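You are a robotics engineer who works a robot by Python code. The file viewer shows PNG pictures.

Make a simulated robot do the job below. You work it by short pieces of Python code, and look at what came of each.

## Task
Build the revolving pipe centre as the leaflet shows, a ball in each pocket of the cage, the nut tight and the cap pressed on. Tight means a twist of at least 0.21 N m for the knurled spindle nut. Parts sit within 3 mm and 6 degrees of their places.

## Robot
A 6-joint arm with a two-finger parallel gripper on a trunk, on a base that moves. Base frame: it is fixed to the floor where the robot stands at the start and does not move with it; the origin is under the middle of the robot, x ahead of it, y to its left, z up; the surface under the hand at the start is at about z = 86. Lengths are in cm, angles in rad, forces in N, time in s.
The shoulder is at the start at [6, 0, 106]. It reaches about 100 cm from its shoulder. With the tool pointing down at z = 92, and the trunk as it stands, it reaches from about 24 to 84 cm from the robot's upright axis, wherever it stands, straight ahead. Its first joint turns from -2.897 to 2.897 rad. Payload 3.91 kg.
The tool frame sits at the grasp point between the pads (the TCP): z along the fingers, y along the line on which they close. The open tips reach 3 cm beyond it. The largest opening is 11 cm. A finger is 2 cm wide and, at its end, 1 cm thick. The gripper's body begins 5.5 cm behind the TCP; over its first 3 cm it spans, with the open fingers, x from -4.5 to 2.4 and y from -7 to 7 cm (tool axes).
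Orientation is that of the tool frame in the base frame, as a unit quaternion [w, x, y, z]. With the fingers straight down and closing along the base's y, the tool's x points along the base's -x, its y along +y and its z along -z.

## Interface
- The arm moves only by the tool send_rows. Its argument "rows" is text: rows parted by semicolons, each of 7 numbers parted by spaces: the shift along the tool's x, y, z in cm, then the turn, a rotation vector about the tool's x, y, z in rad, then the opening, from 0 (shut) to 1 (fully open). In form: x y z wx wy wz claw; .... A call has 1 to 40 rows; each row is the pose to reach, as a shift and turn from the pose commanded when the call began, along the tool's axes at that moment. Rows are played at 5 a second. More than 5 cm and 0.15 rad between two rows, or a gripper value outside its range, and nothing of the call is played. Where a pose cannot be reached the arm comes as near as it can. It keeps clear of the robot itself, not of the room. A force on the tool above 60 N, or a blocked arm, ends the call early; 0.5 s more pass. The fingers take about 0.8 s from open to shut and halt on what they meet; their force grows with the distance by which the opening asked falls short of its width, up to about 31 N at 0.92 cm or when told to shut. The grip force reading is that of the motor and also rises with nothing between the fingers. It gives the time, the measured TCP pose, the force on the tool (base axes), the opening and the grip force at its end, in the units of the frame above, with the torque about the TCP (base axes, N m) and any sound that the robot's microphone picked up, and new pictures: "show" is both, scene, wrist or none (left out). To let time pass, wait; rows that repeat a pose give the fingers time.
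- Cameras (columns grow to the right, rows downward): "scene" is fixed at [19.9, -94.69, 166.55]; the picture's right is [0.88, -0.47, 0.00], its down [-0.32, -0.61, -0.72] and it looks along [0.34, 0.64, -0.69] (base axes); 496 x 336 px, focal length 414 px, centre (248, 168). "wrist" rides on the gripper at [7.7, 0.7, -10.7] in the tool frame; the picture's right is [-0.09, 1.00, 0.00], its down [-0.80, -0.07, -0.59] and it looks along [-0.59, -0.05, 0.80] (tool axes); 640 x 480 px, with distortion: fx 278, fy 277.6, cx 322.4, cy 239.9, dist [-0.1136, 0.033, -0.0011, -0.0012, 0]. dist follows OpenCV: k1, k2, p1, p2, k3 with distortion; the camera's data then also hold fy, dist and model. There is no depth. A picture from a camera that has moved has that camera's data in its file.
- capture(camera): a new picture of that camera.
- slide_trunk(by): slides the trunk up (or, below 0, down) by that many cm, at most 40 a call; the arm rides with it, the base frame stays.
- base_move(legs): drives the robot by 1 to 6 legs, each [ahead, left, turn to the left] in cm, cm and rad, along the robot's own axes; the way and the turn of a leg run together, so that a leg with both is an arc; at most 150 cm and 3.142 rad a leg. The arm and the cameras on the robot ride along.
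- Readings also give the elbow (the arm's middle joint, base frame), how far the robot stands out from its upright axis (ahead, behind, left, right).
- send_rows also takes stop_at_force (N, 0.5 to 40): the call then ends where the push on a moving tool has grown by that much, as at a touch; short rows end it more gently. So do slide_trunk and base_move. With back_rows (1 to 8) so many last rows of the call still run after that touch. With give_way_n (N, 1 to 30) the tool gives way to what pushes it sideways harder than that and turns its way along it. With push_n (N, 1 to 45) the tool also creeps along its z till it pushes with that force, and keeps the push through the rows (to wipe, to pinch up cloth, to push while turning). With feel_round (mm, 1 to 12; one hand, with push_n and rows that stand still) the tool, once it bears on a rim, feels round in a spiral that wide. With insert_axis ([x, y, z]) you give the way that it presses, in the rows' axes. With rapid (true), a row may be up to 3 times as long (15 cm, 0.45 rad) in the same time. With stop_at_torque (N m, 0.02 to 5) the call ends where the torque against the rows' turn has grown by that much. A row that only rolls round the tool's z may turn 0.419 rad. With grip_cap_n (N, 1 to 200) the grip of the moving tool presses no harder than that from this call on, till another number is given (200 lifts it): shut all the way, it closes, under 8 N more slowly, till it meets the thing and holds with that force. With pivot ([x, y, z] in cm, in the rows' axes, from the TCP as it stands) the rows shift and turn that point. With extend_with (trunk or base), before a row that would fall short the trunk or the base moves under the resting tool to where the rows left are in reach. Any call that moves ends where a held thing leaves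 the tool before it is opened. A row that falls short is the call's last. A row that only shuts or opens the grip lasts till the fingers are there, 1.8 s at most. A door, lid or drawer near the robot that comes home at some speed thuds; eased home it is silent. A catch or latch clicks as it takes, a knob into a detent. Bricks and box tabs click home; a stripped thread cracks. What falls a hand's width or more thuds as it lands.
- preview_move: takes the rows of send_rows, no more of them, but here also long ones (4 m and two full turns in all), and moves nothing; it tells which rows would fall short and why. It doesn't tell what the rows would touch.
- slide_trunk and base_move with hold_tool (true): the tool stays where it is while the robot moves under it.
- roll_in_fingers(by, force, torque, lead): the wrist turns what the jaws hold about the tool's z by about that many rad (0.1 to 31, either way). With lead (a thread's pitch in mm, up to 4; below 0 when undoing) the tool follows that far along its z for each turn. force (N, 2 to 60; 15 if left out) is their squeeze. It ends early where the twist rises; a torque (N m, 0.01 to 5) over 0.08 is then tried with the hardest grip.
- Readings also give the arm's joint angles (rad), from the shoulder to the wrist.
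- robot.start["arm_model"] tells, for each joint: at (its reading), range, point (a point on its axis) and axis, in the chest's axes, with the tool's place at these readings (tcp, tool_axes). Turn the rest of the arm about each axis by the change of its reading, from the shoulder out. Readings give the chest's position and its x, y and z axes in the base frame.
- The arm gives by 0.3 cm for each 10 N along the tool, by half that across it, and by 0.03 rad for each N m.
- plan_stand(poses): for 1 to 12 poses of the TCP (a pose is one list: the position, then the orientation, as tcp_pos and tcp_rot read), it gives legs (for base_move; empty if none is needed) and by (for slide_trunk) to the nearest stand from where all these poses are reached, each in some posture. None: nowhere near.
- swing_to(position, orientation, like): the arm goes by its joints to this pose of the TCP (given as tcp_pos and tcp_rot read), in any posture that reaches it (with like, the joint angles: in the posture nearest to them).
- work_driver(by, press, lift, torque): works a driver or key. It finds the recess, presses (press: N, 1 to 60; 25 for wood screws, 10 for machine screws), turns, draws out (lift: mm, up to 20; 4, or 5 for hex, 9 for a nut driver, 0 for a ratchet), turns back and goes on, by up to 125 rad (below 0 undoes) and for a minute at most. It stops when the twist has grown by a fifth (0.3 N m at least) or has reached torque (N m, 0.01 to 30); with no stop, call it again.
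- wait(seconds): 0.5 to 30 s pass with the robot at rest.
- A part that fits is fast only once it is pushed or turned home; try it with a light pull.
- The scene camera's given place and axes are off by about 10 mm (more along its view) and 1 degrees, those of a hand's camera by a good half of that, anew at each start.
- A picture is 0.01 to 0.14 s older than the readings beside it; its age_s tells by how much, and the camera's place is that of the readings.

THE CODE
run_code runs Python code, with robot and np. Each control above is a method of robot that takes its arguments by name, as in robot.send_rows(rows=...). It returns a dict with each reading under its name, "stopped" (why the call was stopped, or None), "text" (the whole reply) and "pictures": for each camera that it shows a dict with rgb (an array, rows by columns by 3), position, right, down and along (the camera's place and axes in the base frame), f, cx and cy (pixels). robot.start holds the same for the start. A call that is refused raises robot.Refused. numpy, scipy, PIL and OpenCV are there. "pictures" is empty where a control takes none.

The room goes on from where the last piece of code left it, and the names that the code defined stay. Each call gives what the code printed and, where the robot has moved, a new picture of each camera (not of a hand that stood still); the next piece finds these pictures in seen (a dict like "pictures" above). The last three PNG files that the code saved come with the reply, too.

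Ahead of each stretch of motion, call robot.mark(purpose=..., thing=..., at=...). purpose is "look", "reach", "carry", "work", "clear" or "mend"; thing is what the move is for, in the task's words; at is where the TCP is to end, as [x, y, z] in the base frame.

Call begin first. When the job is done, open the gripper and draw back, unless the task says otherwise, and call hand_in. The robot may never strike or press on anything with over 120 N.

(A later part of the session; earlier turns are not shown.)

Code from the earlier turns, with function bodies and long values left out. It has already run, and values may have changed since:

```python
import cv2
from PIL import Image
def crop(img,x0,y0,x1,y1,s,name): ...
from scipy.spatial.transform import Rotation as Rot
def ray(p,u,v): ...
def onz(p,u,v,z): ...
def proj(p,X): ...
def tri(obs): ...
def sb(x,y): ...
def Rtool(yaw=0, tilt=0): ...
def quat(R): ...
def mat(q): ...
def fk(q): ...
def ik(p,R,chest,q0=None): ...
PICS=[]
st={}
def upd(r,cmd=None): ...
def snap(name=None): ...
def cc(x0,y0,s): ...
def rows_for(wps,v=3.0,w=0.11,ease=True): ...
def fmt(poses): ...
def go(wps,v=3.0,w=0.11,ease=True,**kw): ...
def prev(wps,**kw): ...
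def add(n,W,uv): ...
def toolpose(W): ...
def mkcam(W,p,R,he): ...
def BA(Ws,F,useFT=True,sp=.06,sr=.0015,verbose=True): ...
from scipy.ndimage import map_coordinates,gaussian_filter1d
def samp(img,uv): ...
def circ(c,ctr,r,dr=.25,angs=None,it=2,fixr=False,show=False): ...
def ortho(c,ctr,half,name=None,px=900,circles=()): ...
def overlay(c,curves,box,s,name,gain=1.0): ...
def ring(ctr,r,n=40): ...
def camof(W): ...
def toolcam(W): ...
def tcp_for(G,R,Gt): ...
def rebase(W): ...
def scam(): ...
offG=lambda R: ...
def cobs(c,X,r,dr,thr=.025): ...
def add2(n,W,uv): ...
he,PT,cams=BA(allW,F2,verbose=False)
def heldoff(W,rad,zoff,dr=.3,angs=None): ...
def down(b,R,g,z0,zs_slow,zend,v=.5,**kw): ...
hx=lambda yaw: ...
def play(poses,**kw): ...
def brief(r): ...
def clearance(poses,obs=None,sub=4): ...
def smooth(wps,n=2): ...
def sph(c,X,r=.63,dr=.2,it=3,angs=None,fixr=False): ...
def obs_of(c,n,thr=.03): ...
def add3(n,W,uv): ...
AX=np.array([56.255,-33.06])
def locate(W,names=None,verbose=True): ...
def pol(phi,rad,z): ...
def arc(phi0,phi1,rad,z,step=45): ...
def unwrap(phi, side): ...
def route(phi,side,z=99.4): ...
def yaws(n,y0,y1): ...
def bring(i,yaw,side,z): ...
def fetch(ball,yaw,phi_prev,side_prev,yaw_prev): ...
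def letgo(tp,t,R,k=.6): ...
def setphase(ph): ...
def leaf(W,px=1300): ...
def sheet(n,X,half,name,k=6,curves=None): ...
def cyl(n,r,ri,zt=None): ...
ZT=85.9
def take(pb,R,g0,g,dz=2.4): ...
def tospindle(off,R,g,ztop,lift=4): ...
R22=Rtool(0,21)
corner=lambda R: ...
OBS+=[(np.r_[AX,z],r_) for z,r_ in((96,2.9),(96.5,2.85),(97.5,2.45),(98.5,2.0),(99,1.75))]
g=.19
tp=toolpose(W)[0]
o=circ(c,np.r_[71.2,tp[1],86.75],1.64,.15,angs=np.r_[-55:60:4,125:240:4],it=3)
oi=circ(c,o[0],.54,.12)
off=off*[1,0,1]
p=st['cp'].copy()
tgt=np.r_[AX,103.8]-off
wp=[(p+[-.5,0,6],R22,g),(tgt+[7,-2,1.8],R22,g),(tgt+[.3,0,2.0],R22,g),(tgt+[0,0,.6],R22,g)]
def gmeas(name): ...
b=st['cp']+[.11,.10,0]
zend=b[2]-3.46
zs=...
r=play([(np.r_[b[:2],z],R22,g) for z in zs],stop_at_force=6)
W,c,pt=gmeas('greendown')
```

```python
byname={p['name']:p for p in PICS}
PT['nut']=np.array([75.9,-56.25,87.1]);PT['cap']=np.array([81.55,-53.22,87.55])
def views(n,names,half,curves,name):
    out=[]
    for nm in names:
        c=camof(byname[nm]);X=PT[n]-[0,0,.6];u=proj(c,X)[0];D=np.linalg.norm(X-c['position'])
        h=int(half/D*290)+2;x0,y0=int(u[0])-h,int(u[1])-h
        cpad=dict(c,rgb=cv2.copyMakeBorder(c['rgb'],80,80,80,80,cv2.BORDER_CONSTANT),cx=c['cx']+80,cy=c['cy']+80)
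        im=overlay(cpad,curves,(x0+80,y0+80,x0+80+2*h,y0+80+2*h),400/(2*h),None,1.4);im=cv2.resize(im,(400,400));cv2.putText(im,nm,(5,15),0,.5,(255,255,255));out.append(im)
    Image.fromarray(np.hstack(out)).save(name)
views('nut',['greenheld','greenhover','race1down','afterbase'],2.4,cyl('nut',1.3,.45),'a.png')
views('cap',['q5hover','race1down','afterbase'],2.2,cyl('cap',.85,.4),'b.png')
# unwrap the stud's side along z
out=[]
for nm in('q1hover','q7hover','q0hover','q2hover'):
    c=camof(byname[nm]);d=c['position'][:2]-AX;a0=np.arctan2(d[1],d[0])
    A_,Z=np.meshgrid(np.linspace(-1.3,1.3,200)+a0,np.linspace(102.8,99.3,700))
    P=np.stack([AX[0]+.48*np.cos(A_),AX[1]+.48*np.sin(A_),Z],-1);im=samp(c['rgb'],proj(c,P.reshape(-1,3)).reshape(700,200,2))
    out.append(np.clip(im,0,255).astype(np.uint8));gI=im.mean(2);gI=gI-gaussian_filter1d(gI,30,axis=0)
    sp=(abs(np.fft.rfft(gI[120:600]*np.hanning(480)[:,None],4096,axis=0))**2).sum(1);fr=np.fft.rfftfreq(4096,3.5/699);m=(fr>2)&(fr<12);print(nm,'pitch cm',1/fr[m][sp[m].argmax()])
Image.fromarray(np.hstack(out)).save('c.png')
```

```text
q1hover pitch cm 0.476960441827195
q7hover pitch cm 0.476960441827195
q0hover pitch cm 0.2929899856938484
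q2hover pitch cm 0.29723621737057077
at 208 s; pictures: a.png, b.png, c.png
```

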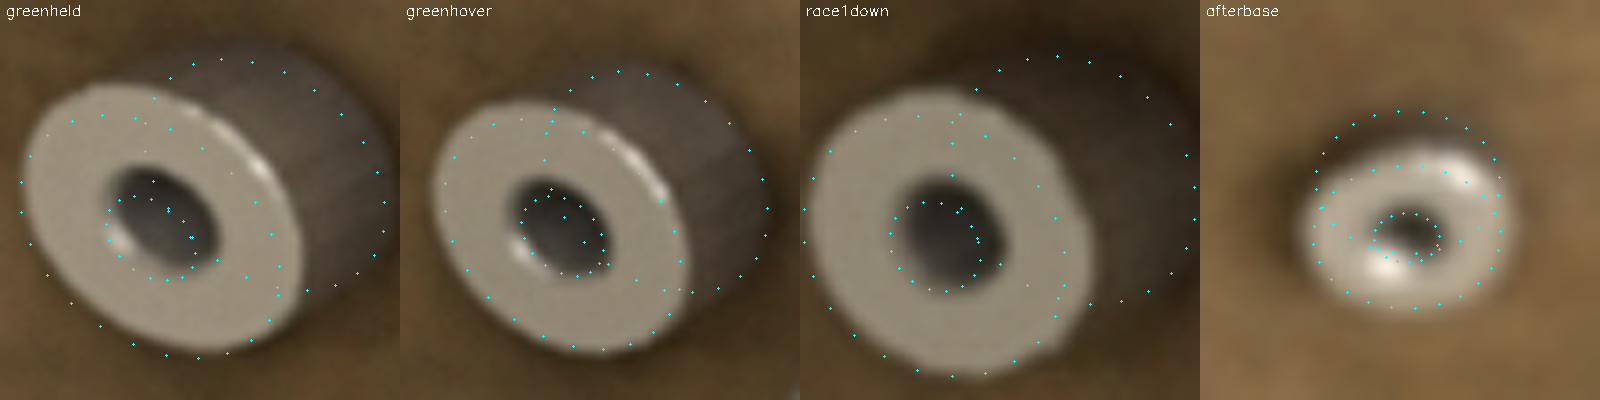

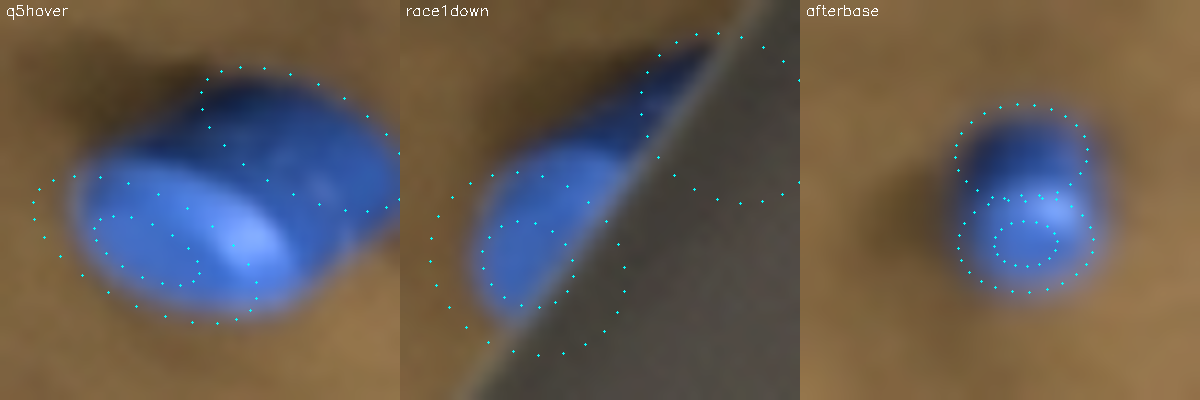

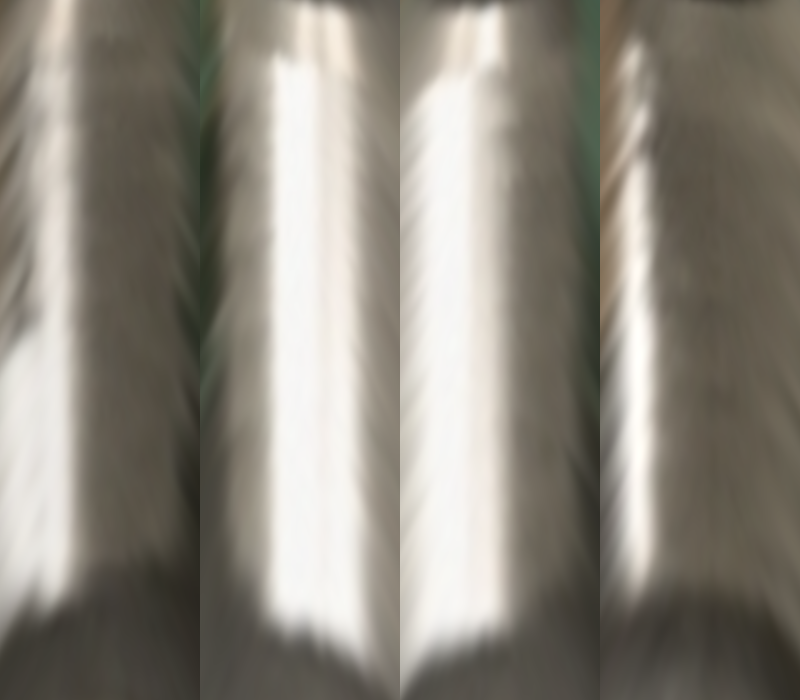

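```python
st['cp']=np.array([56.72,-33.05,102.74]);p0=st['cp'].copy()
robot.mark(purpose='clear',thing='green washer',at=(p0+[4,0,3]).tolist())
r=play([(p0,R22,.40)])
W=snap('greenrel');crop(W['rgb'],260,170,380,280,6,'b.png')
PT['nut']=np.array([75.87,-56.17,87.08]);Rn=Rtool(50,0)
pn=np.r_[PT['nut'][:2],89.2]
OBS+=[(q,0.) for q in ring(np.r_[AX,100.4],1.63,20)]
wp=[(p0+[.8,0,2.5],R22,.41),(p0+[5,-1,4.5],Rtool(3,19),.42),([70,-48,101],Rtool(32,7),.42),(pn+[-.3,.3,5.5],Rn,.42),(pn+[0,0,1.8],Rn,.42)]
rows=rows_for(smooth(wp),2.8,.13);cl=clearance(rows[1:]);print(len(rows),cl);print(robot.preview_move(rows=fmt(rows))['text'])
robot.mark(purpose='reach',thing='knurled spindle nut',at=pn.tolist())
r=play(rows)
W=snap('nuthover');c=camof(W);pt,Rt=toolpose(W);print(pt,st['cp'],Rot.from_matrix(Rt@st['cR'].T).as_rotvec())
o=circ(c,PT['nut'],1.39,.25,it=3);print(o,o[0]-pt,circ(c,o[0],.54,.12))
overlay(c,[ring(o[0],o[1],30),ring(np.r_[o[0][:2],ZT],o[1],30)],(260,150,380,260),8,'a.png',1.5);
```

```text
{'stopped': None, 'clock': 209.1, 'tcp_pos': [56.65, -32.99, 102.77], 'wrist_force': [-0.9, -0.6, -0.1], 'ft_torque': [-0.02, 0.0, 0.0], 'grip_width': 4.35, 'grip_force': 0.1}
  >> mean force: [0.11, 0.09, 0.32]
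15 (0.59, 'tip1', 0)
every row is in reach
{'stopped': None, 'clock': 213.3, 'tcp_pos': [75.96, -56.32, 90.82], 'wrist_force': [0.3, -0.4, 0.4], 'ft_torque': [0.0, 0.01, 0.02], 'grip_width': 4.56, 'grip_force': 0.0}
[ 75.964 -56.278  90.821] [ 75.87 -56.17  91.  ] [ 0.004 -0.002  0.001]
(array([ 75.835, -56.31 ,  87.08 ]), 1.401, 0.012, 72) [-0.129 -0.032 -3.741] (array([ 75.813, -56.283,  87.08 ]), 0.551, 0.02, 72)
at 213 s; pictures: scene, wrist, b.png, a.png
```

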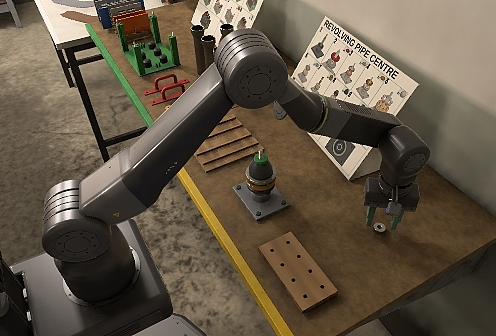

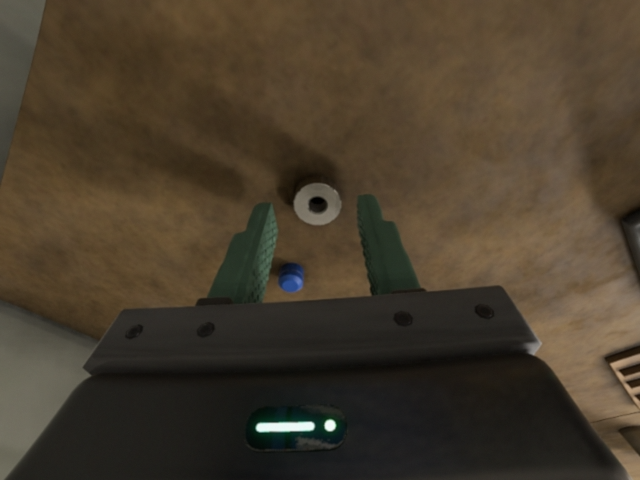

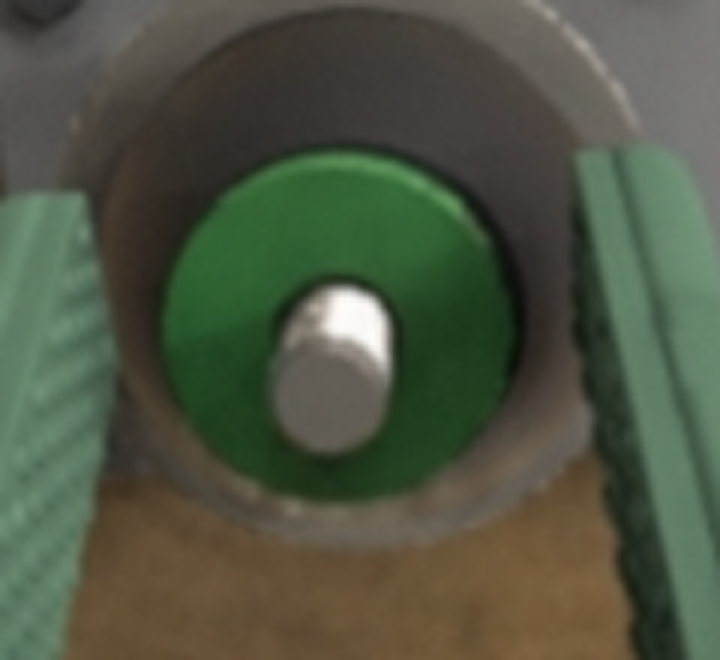

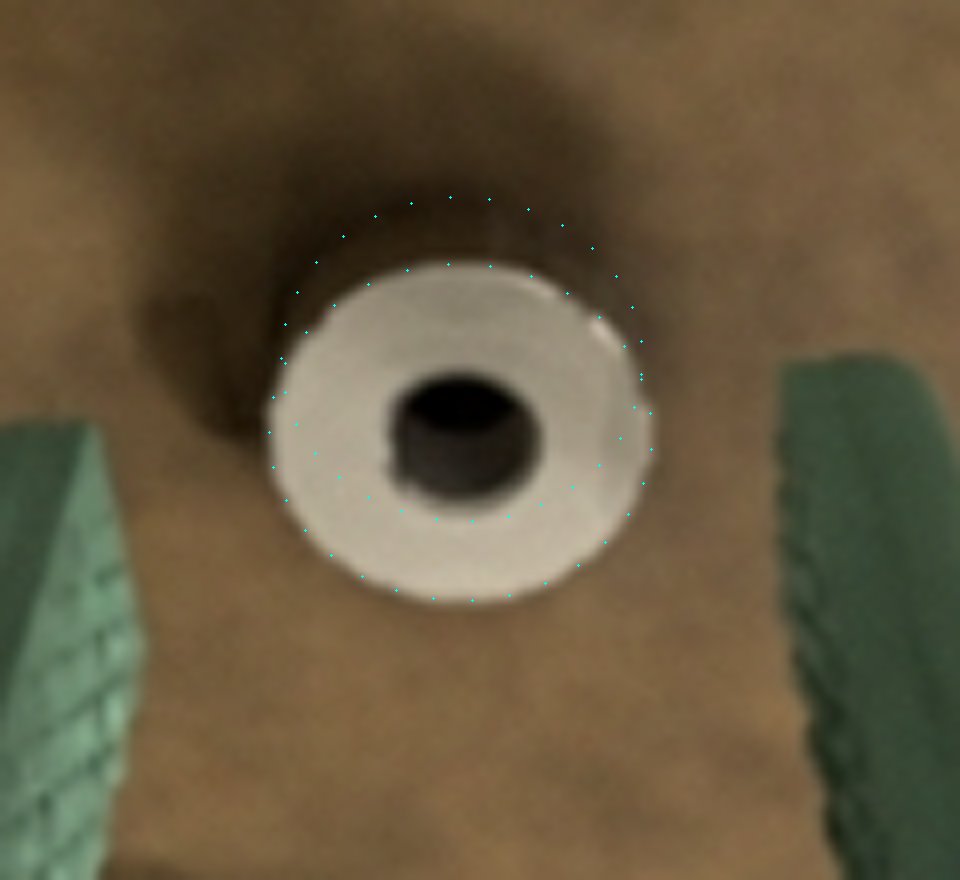

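```python
b=st['cp']+[-.11,-.02,-1.6]
r=play([(b+[0,0,1.0],Rn,.41),(b+[0,0,.35],Rn,.39),(b+[0,0,.05],Rn,.37),(b,Rn,.36)])
W=snap('nutopen');c=camof(W);pt,Rt=toolpose(W);print(pt,st['cp'])
o=circ(c,np.r_[pt[:2],87.08],1.4,.25,it=3);print(o,Rt.T@(o[0]-pt),circ(c,o[0],.55,.12))
X=c['position']+(o[0]-c['position'])*1.4/o[1];print('by size',Rt.T@(X-pt))
oc=circ(c,PT['cap'],.85,.25,it=3);print('cap',oc)
overlay(c,[ring(o[0],o[1],30),np.array([pt+Rt@[0,0,z] for z in (pt[2]-87.08,)])],(260,170,380,310),7,'a.png',1.5);
```

```text
{'stopped': None, 'clock': 215.8, 'tcp_pos': [75.92, -56.17, 89.37], 'wrist_force': [0.2, 0.2, 0.4], 'ft_torque': [-0.01, 0.04, -0.01], 'grip_width': 3.97, 'grip_force': 0.0}
[ 75.913 -56.196  89.244] [ 75.76 -56.19  89.4 ]
(array([ 75.855, -56.333,  87.08 ]), 1.384, 0.012, 72) [ 0.15  -0.045  2.163] (array([ 75.861, -56.298,  87.08 ]), 0.567, 0.01, 72)
by size [ 0.06  -0.056  2.311]
cap (array([ 81.606, -53.117,  87.55 ]), 0.791, 0.098, 69)
at 216 s; pictures: scene, wrist, a.png
```

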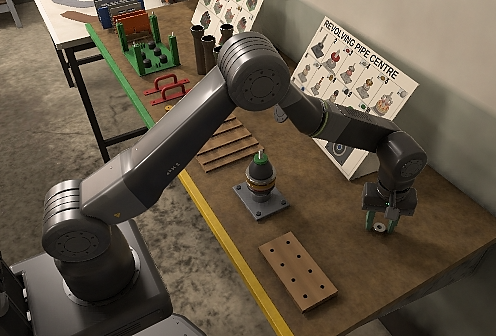

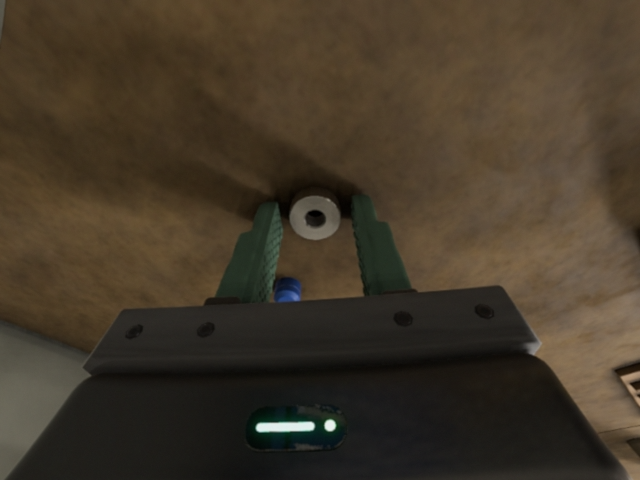

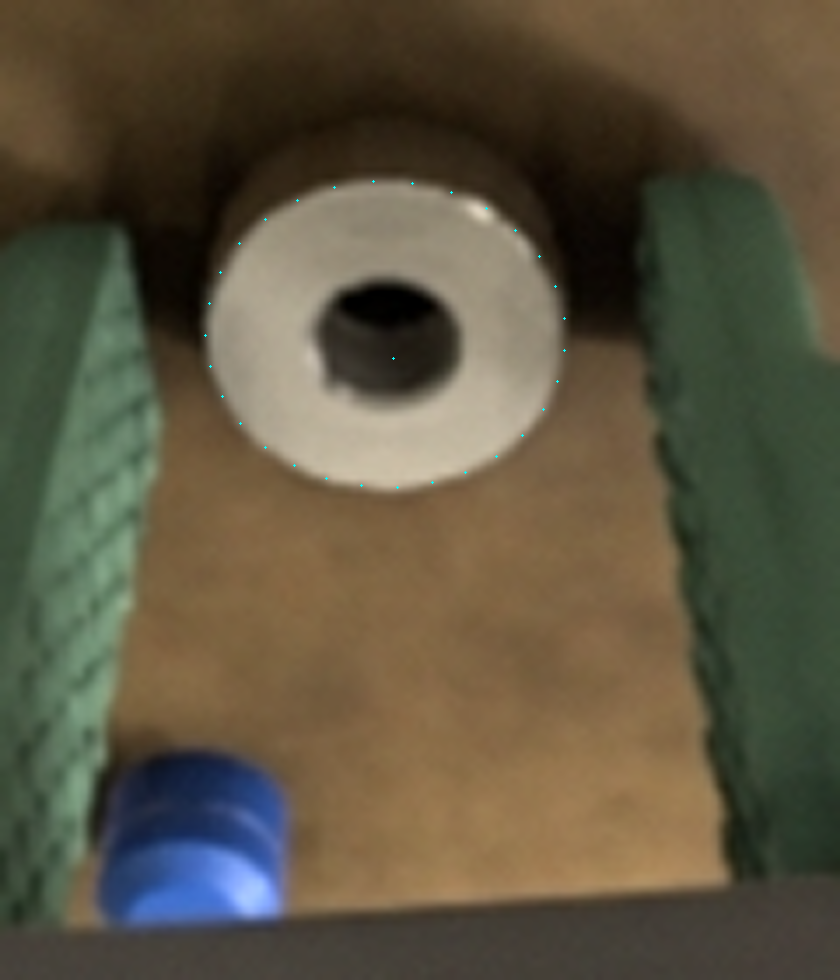

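```python
b=st['cp']+Rn@np.array([.10,-.04,.06]);g=.15
r=play([(b,Rn,.33),(b,Rn,g)]);assert 2.5<r['grip_width']<3
W=snap('nutheld');c=camof(W);pt,Rt=toolpose(W);print(pt,st['cp'])
o=circ(c,np.r_[pt[:2],87.08],1.4,.25,it=3,angs=np.r_[0:360:4]);print(o,Rt.T@(o[0]-pt),circ(c,o[0],.55,.12))
X=c['position']+(o[0]-c['position'])*1.39/o[1];print('by size',Rt.T@(X-pt))
overlay(c,[ring(o[0],o[1],30),np.array([pt+Rt@[0,0,z] for z in (pt[2]-87.08,)])],(260,170,380,280),7,'a.png',1.5);
```

```text
{'stopped': None, 'clock': 216.5, 'tcp_pos': [75.85, -56.24, 89.3], 'wrist_force': [0.2, 0.7, 0.8], 'ft_torque': [-0.01, 0.0, 0.0], 'grip_width': 2.68, 'grip_force': 30.1}
[ 75.819 -56.28   89.322] [ 75.726 -56.292  89.34 ]
(array([ 75.805, -56.311,  87.08 ]), 1.402, 0.013, 90) [ 0.04  -0.016  2.242] (array([ 75.832, -56.281,  87.08 ]), 0.588, 0.01, 72)
by size [ 0.107 -0.008  2.131]
at 217 s; pictures: scene, wrist, a.png
```

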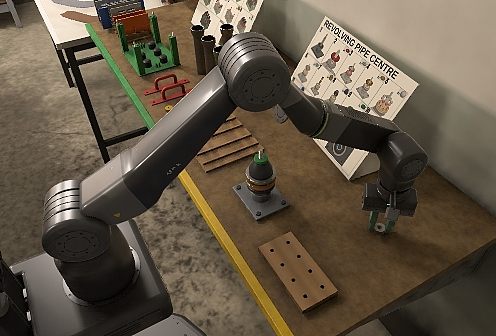

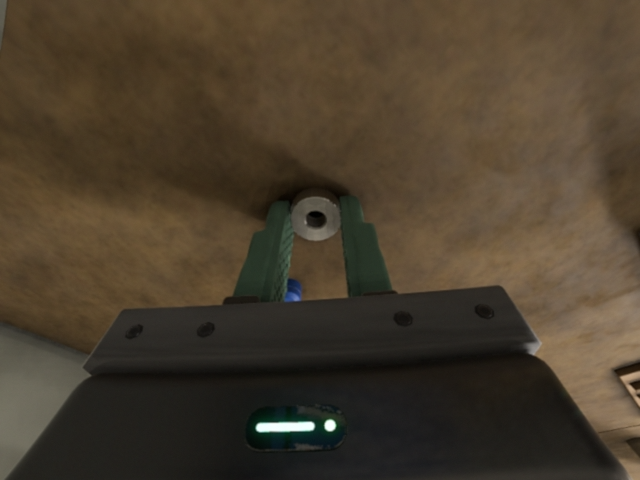

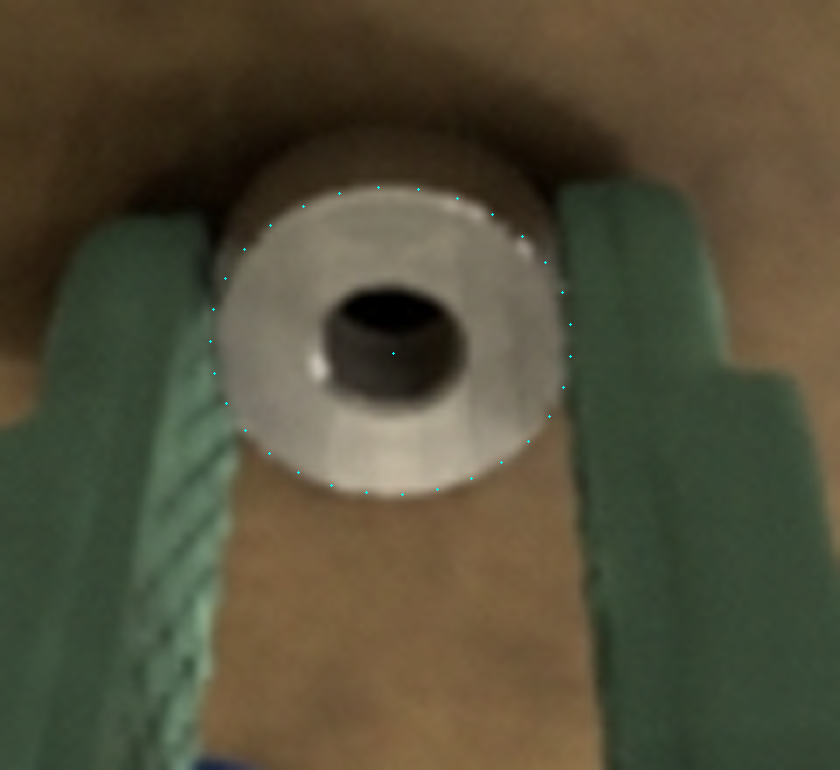

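```python
NT=np.array([.04,0,2.24]);NH=1.18
Y0=135;Rs=Rtool(Y0,0)
tgt=np.r_[AX,102.55+.45+NH]-Rs@NT
st['cp']=st['cp']+[.05,0,-.05]
p=st['cp'].copy()
wp=[(p+[0,0,6],Rtool(55,0),g),(np.r_[tgt[:2]+[7,-8],108.2],Rtool(110,0),g),(tgt+[.2,-.2,2.0],Rs,g),(tgt+[0,0,.6],Rs,g)]
rows=rows_for(smooth(wp),2.8,.13)+[(tgt+[0,0,.2],Rs,g),(tgt,Rs,g)]
print(robot.preview_move(rows=fmt(rows))['text'])
robot.mark(purpose='carry',thing='knurled spindle nut',at=(tgt-[0,0,.5]).tolist())
r=play(rows);print(r['joint angles'])
def nmeas(name,show=True):
    W=snap(name);c=camof(W);pt,Rt=toolpose(W);print('tool',pt,'cmd',st['cp'],'rot err',Rot.from_matrix(Rt@st['cR'].T).as_rotvec())
    o=circ(c,pt+Rt@NT,1.4,.2,it=3);print('nut',o,Rt.T@(o[0]-pt))
    if show: overlay(c,[ring(np.r_[AX,95.35],3.745,60),ring(np.r_[AX,102.55],.41,16),ring(np.r_[AX,100.37],1.63,30),ring(np.r_[AX,100.37],.55,14),ring(o[0],1.4,30)]+[ring(PT['bolt%d'%k],.65,12) for k in range(4)],(250,75,400,265),6,'a.png',1.5)
    return W,c,pt,Rt
W,c,pt,Rt=nmeas('nuthover2')
```

```text
every row is in reach
{'stopped': None, 'clock': 221.1, 'tcp_pos': [56.07, -32.96, 106.56], 'wrist_force': [-0.3, 0.3, -0.5], 'ft_torque': [-0.02, 0.01, 0.01], 'grip_width': 2.68, 'grip_force': 29.7}
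[-0.223, 0.387, 0.0, 1.651, 0.005, 1.098, -2.131]
tool [ 56.058 -33.01  106.465] cmd [ 56.227 -33.032 106.42 ] rot err [ 0.005 -0.004 -0.003]
nut (array([ 56.111, -32.995, 104.225]), 1.38, 0.01, 72) [ 0.028 -0.033  2.24 ]
at 221 s; pictures: scene, wrist, a.png
```

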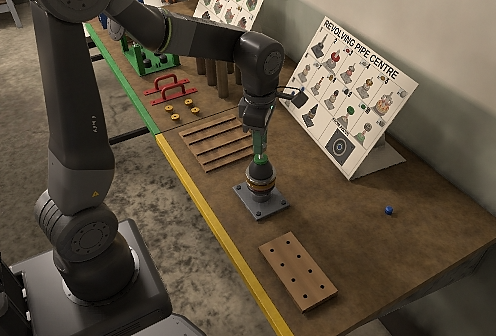

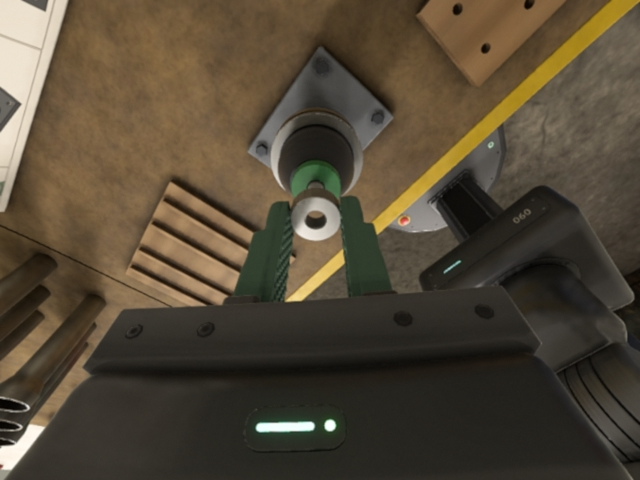

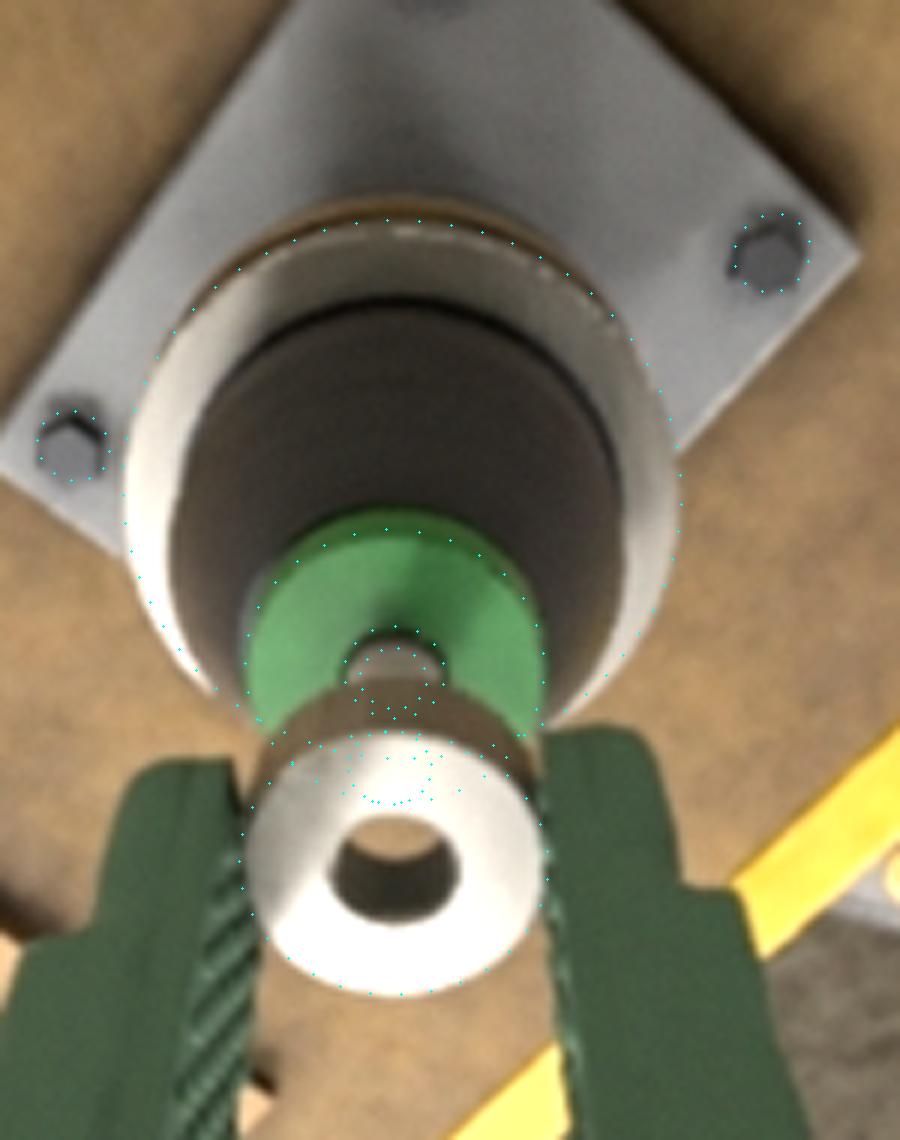

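```python
st['cR']=Rot.from_rotvec([.004,-.003,-.002]).as_matrix()@st['cR']
b=st['cp']+[.11,-.02,0]
zs=b[2]-np.array([.1,.22,.34,.46,.58,.7,.85,1.0,1.15,1.3,1.5,1.7,1.9,2.1,2.3,2.45,2.6,2.75,2.9])
r=play([(np.r_[b[:2],z],Rs,g) for z in zs],stop_at_force=4)
W,c,pt,Rt=nmeas('nuttouch')
```

```text
{'stopped': "stopped in row 16: the force on the tool changed by as much as was asked; the commanded pose now lies on the row's line, as far along as the tool got", 'clock': 224.8, 'tcp_pos': [56.22, -33.01, 104.3], 'wrist_force': [-2.1, 2.6, -1.6], 'ft_torque': [0.07, 0.03, -0.01], 'grip_width': 2.61, 'grip_force': 29.9}
tool [ 56.239 -32.971 104.251] cmd [ 56.337 -33.052 104.299] rot err [-0.002  0.002 -0.002]
nut (array([ 56.255, -32.952, 102.011]), 1.377, 0.01, 72) [-0.002 -0.03   2.24 ]
at 225 s; pictures: scene, wrist, a.png
```

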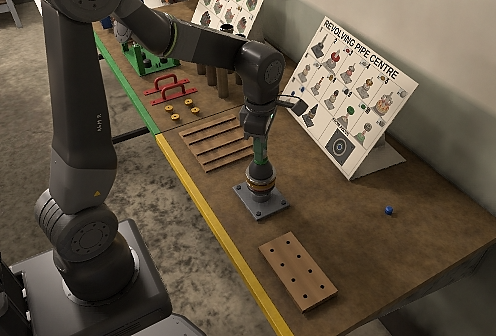

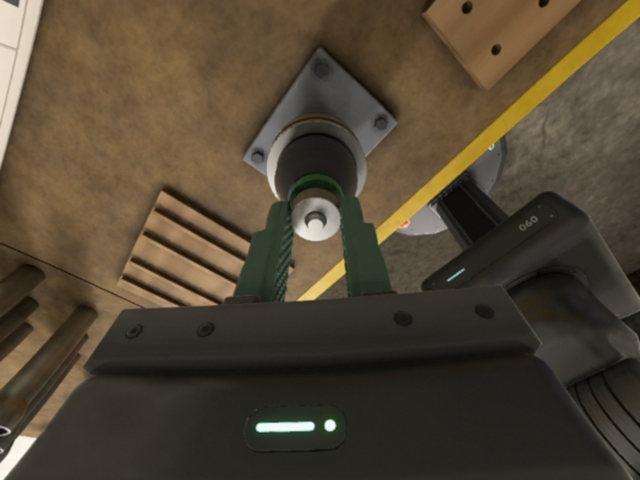

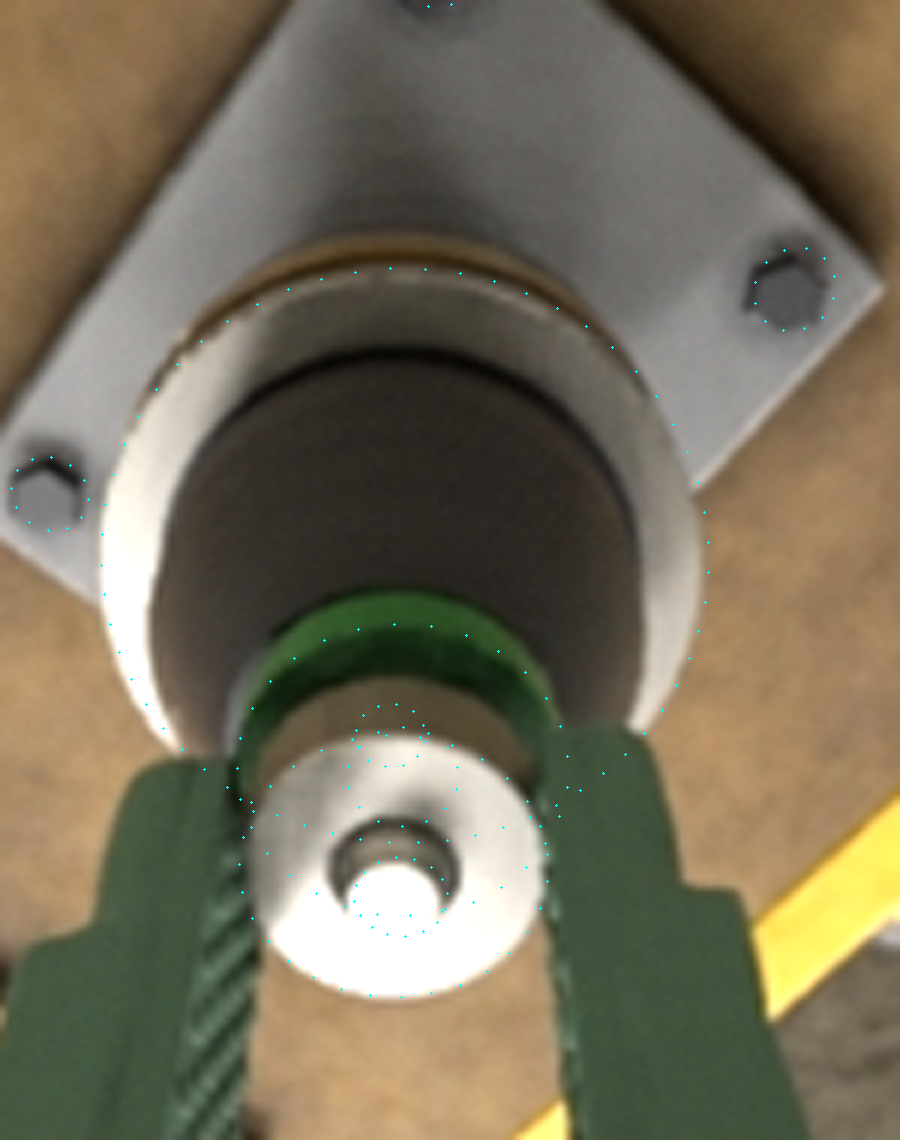

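```python
def gap(W):
    """green washer's top below the TCP and its place, from the cone and washer outlines"""
    c=camof(W);pt,Rt=toolpose(W);yaw=np.degrees(np.arctan2(Rt[1,0],Rt[0,0]))
    o=circ(c,np.r_[AX,95.35],3.745,.22,angs=yaw+np.r_[-100:-50:2,50:100:2],it=3);o2=circ(c,np.r_[AX,100.37],1.63,.15,angs=yaw+np.r_[-60:60:3],it=3,fixr=True)
    return 'race',o,'washer in tool',Rt.T@(o2[0]-pt)
print(gap(W))
b=st['cp']+[-.04,.04,0]
def rollrows(p,R0,ang,g,step=.3,dz=0.):
    n=int(np.ceil(abs(ang)/step));return [(p+[0,0,-dz*(k+1)/n],R0@Rot.from_rotvec([0,0,ang*(k+1)/n]).as_matrix(),g) for k in range(n)]
def fmt(poses):
    s=[];last=np.zeros(3)
    for p,R,g_ in poses:
        d=st['cR'].T@(p-st['cp']);rv=Rot.from_matrix(st['cR'].T@R).as_rotvec();n=np.linalg.norm(rv)
        if n>1e-6:
            rv=min([rv*(n+2*np.pi*k)/n for k in(-1,0,1)],key=lambda x:np.linalg.norm(x-last))
        last=rv
        s.append(' '.join('%.4f'%x for x in [*d,*rv,min(1,max(0,g_))]))
    return '; '.join(s)
robot.mark(purpose='work',thing='knurled spindle nut',at=b.tolist())
r=play(rollrows(b,st['cR'],4.9,g),push_n=4,stop_at_torque=.25);print(r['text'])
W,c,pt,Rt=nmeas('nutturn1');print(gap(W))
```

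```text
('race', (array([ 56.255, -32.981,  95.35 ]), 3.716, 0.012, 50), 'washer in tool', array([0.034, 0.006, 3.881]))
{'stopped': None, 'clock': 228.7, 'tcp_pos': [56.14, -33.05, 104.17], 'wrist_force': [-0.6, -0.4, 3.2], 'ft_torque': [0.01, 0.04, 0.03], 'grip_width': 2.61, 'grip_force': 29.6}
clock: 228.7
tcp_pos: [56.14, -33.05, 104.17]
tcp_rot: [0.0, 0.955, 0.296, -0.001]
wrist_force: [-0.6, -0.4, 3.2]
ft_torque: [0.01, 0.04, 0.03]
grip_width: 2.61
grip_force: 29.6
joint angles: [-0.225, 0.424, 0.0, 1.676, -0.003, 1.04, 2.768]
elbow: [27.06, -33.05, 146.9]
joints allow a turn about the tool's z of: [0.175, -5.76]
trunk travel left (down, up): [-47.5, 6.5]
robot x, y, heading: [8.17, -36.19, 0.004]
stands out: [57.6, 28.0, 28.0, 28.0]
chest position: [8.1, -35.97, 105.91]
chest axes: [[1.0, 0.0031, -0.0005], [-0.0031, 1.0, 0.0], [0.0005, 0.0, 1.0]]
tool [ 56.18  -33.055 104.17 ] cmd [ 56.14 -33.05 104.17] rot err [-0.001 -0.001 -0.   ]
nut (array([ 56.186, -33.031, 101.93 ]), 1.401, 0.019, 71) [ 0.022 -0.018  2.24 ]
('race', (array([ 56.142, -33.05 ,  95.35 ]), 3.768, 0.018, 50), 'washer in tool', array([0.032, 0.086, 3.8  ]))
at 229 s; pictures: scene, wrist, a.png
```

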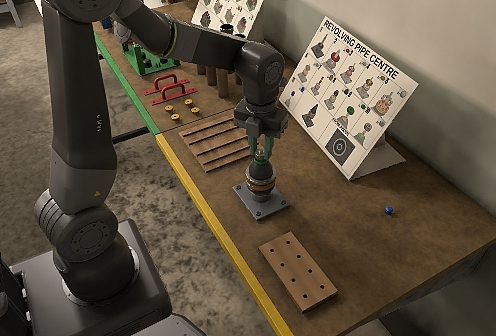

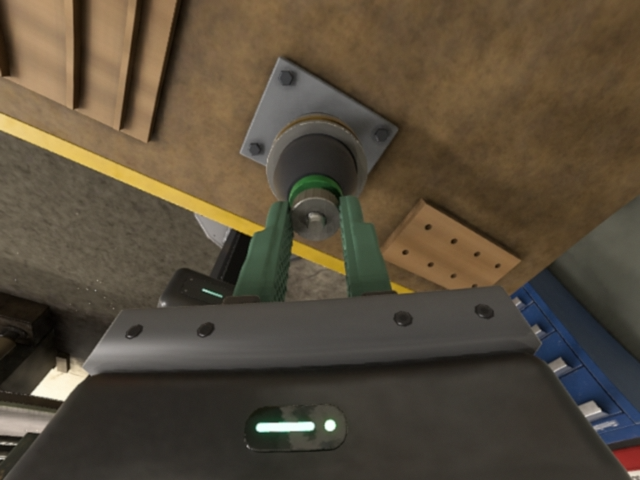

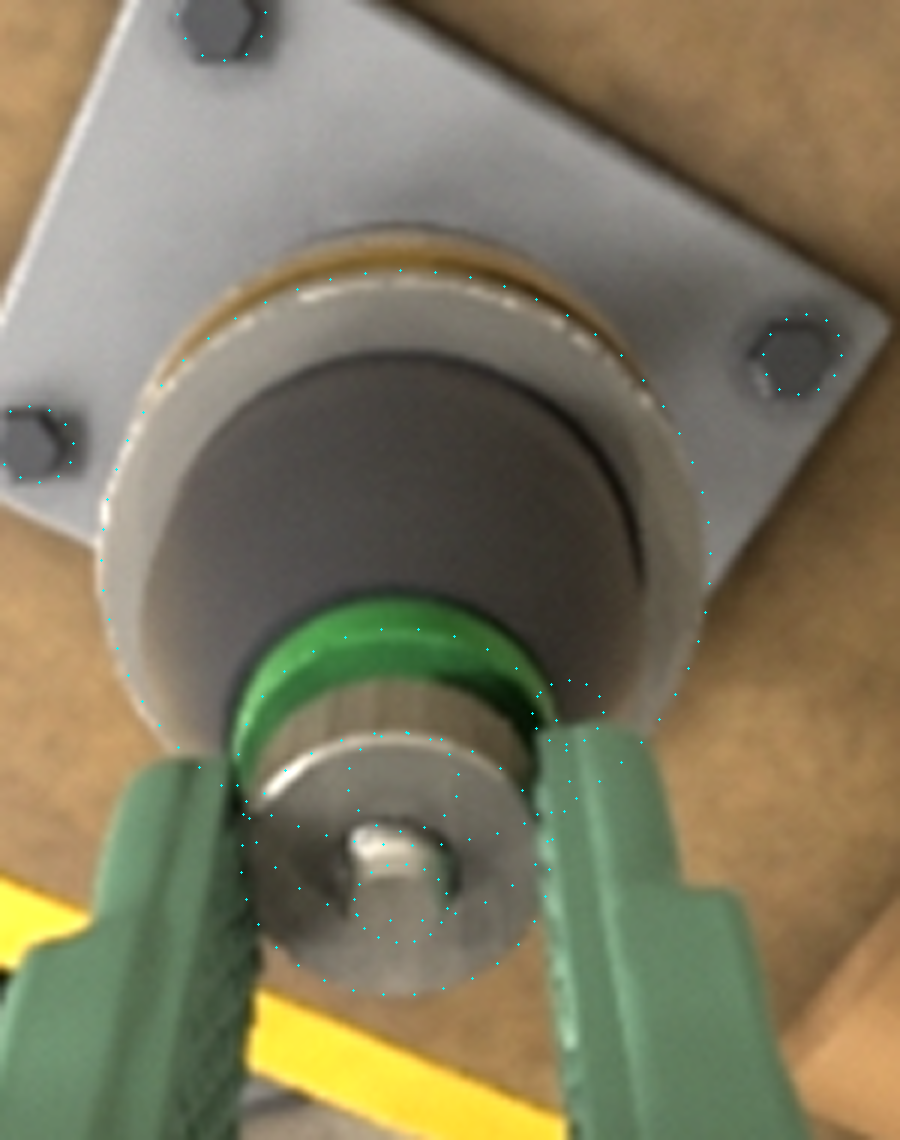

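```python
robot.mark(purpose='work',thing='knurled spindle nut',at=[56.2,-33.05,103.8])
r=robot.roll_in_fingers(by=22,force=15,torque=0.3,lead=1.5);upd(r);st['g']=r['grip_width']/11;print(r['text'])
W,c,pt,Rt=nmeas('nutrolled');print(gap(W))
crop(robot.capture(camera='scene')['pictures']['scene']['rgb'],230,130,300,205,10,'c.png')
```

```text
clock: 295.4
tcp_pos: [56.44, -33.06, 103.75]
tcp_rot: [0.002, 0.926, 0.377, -0.004]
wrist_force: [0.2, 0.5, 0.4]
mean force: [0.31, -0.15, -0.17]
ft_torque: [0.01, -0.02, 0.01]
grip_width: 4.16
grip_force: 0.0
joint angles: [-0.225, 0.435, 0.0, 1.679, -0.005, 1.035, 2.597]
elbow: [27.07, -32.99, 147.09]
trunk travel left (down, up): [-47.5, 6.5]
robot x, y, heading: [8.17, -36.19, 0.004]
stands out: [56.9, 28.0, 28.0, 28.0]
chest position: [8.12, -35.95, 105.91]
chest axes: [[1.0, 0.0031, -0.0008], [-0.0031, 1.0, -0.0002], [0.0008, 0.0002, 1.0]]
fingers rolled: 18.675
strokes: 7
tool [ 56.293 -33.011 103.726] cmd [ 56.44 -33.06 103.75] rot err [ 0.    -0.001 -0.   ]
nut (array([ 56.214, -33.023, 101.486]), 1.409, 0.021, 70) [-0.046 -0.049  2.241]
('race', (array([ 56.154, -33.09 ,  95.35 ]), 3.778, 0.023, 50), 'washer in tool', array([-0.091, -0.029,  3.357]))
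at 295 s; pictures: scene, wrist, a.png, c.png
```

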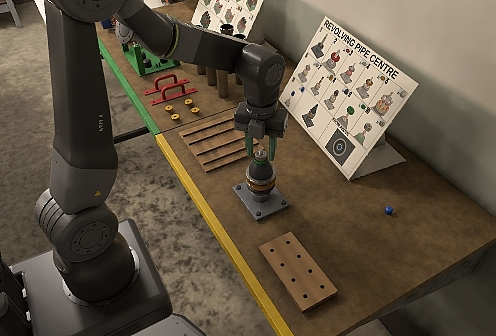

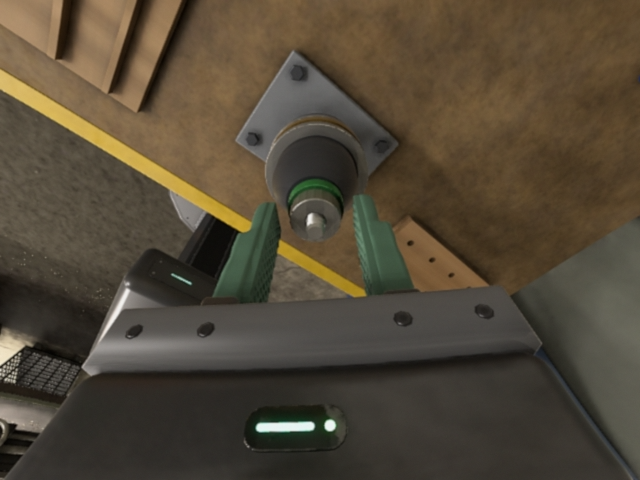

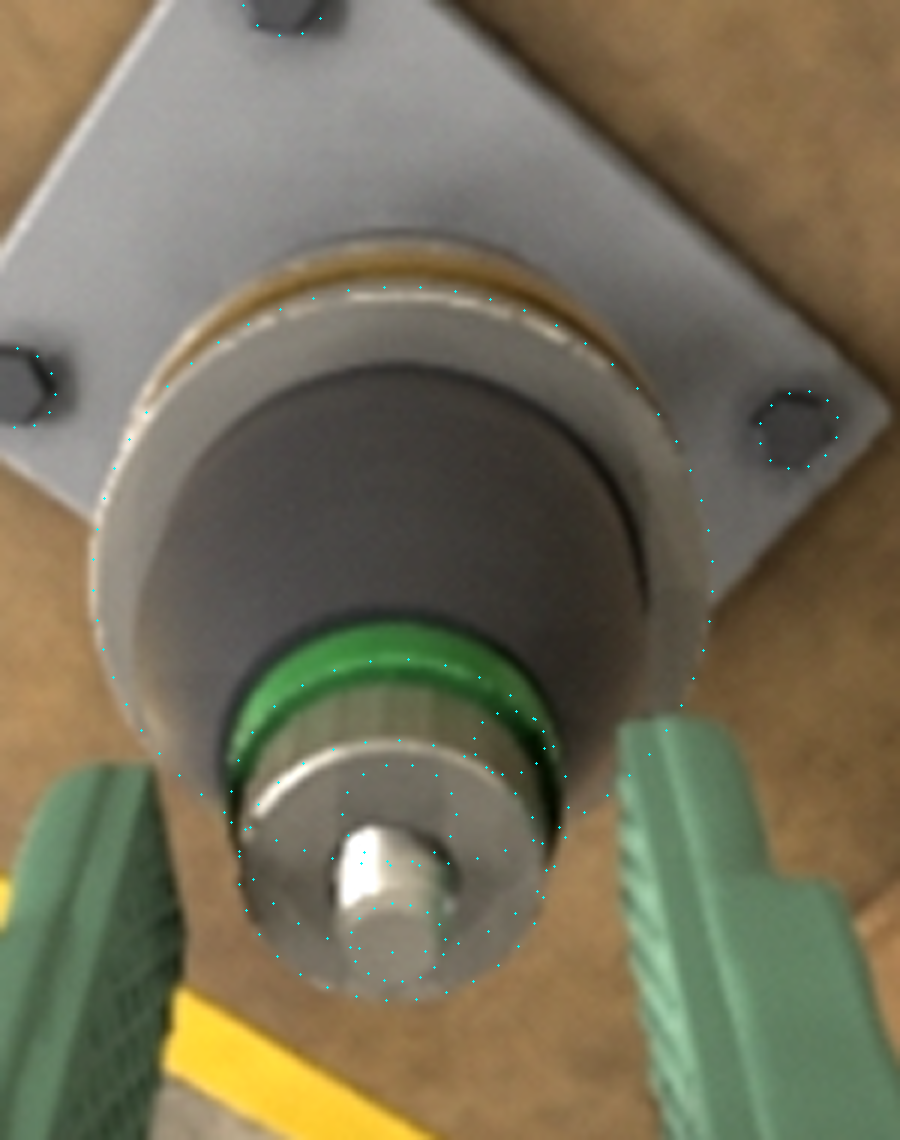

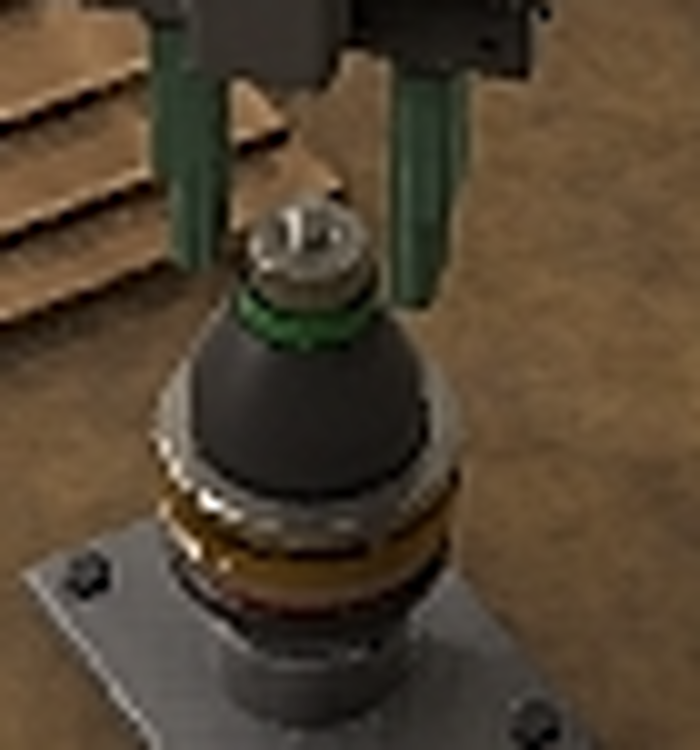

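```python
print({k:v for k,v in r.items() if k not in('text','pictures')})
```

```text
{'stopped': None, 'clock': 295.4, 'tcp_pos': [56.44, -33.06, 103.75], 'tcp_rot': [0.002, 0.926, 0.377, -0.004], 'wrist_force': [0.2, 0.5, 0.4], 'mean force': [0.31, -0.15, -0.17], 'ft_torque': [0.01, -0.02, 0.01], 'grip_width': 4.16, 'grip_force': 0.0, 'joint angles': [-0.225, 0.435, 0.0, 1.679, -0.005, 1.035, 2.597], 'elbow': [27.07, -32.99, 147.09], 'trunk travel left (down, up)': [-47.5, 6.5], 'robot x, y, heading': [8.17, -36.19, 0.004], 'stands out': [56.9, 28.0, 28.0, 28.0], 'chest position': [8.12, -35.95, 105.91], 'chest axes': [[1.0, 0.0031, -0.0008], [-0.0031, 1.0, -0.0002], [0.0008, 0.0002, 1.0]], 'fingers rolled': 18.675, 'strokes': 7}
at 295 s; pictures: none, as the robot has not moved
```

```python
robot.mark(purpose='work',thing='knurled spindle nut',at=[56.25,-33.05,103.7])
r=robot.roll_in_fingers(by=7,force=15,torque=0.3,lead=1.5);upd(r);st['g']=r['grip_width']/11;print(r['stopped']);print(r['text'])
W,c,pt,Rt=nmeas('nutrolled2');print(gap(W))
```

```text
the twist at the wrist rose to the torque asked for
clock: 317.9
tcp_pos: [56.32, -33.02, 103.65]
tcp_rot: [-0.006, 0.397, 0.918, -0.001]
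wrist_force: [0.6, -0.6, -0.4]
mean force: [0.46, 0.29, -0.48]
ft_torque: [-0.01, 0.0, 0.0]
grip_width: 4.14
grip_force: 0.1
joint angles: [-0.222, 0.438, 0.0, 1.674, 0.005, 1.038, 1.04]
elbow: [27.47, -33.16, 147.03]
trunk travel left (down, up): [-47.5, 6.5]
robot x, y, heading: [8.17, -36.19, 0.004]
stands out: [54.1, 28.0, 28.0, 28.0]
chest position: [8.13, -35.95, 105.91]
chest axes: [[1.0, 0.0031, -0.0008], [-0.0031, 1.0, -0.0002], [0.0008, 0.0002, 1.0]]
fingers rolled: 1.763
strokes: 3
stopped: the twist at the wrist rose to the torque asked for
tool [ 56.29  -33.039 103.665] cmd [ 56.32 -33.02 103.65] rot err [-0.    -0.001 -0.002]
nut (array([ 56.259, -33.089, 101.426]), 1.403, 0.03, 71) [-0.037 -0.042  2.24 ]
('race', (array([ 56.281, -33.119,  95.35 ]), 3.772, 0.021, 50), 'washer in tool', array([-0.082, -0.048,  3.295]))
at 318 s; pictures: scene, wrist, a.png
```

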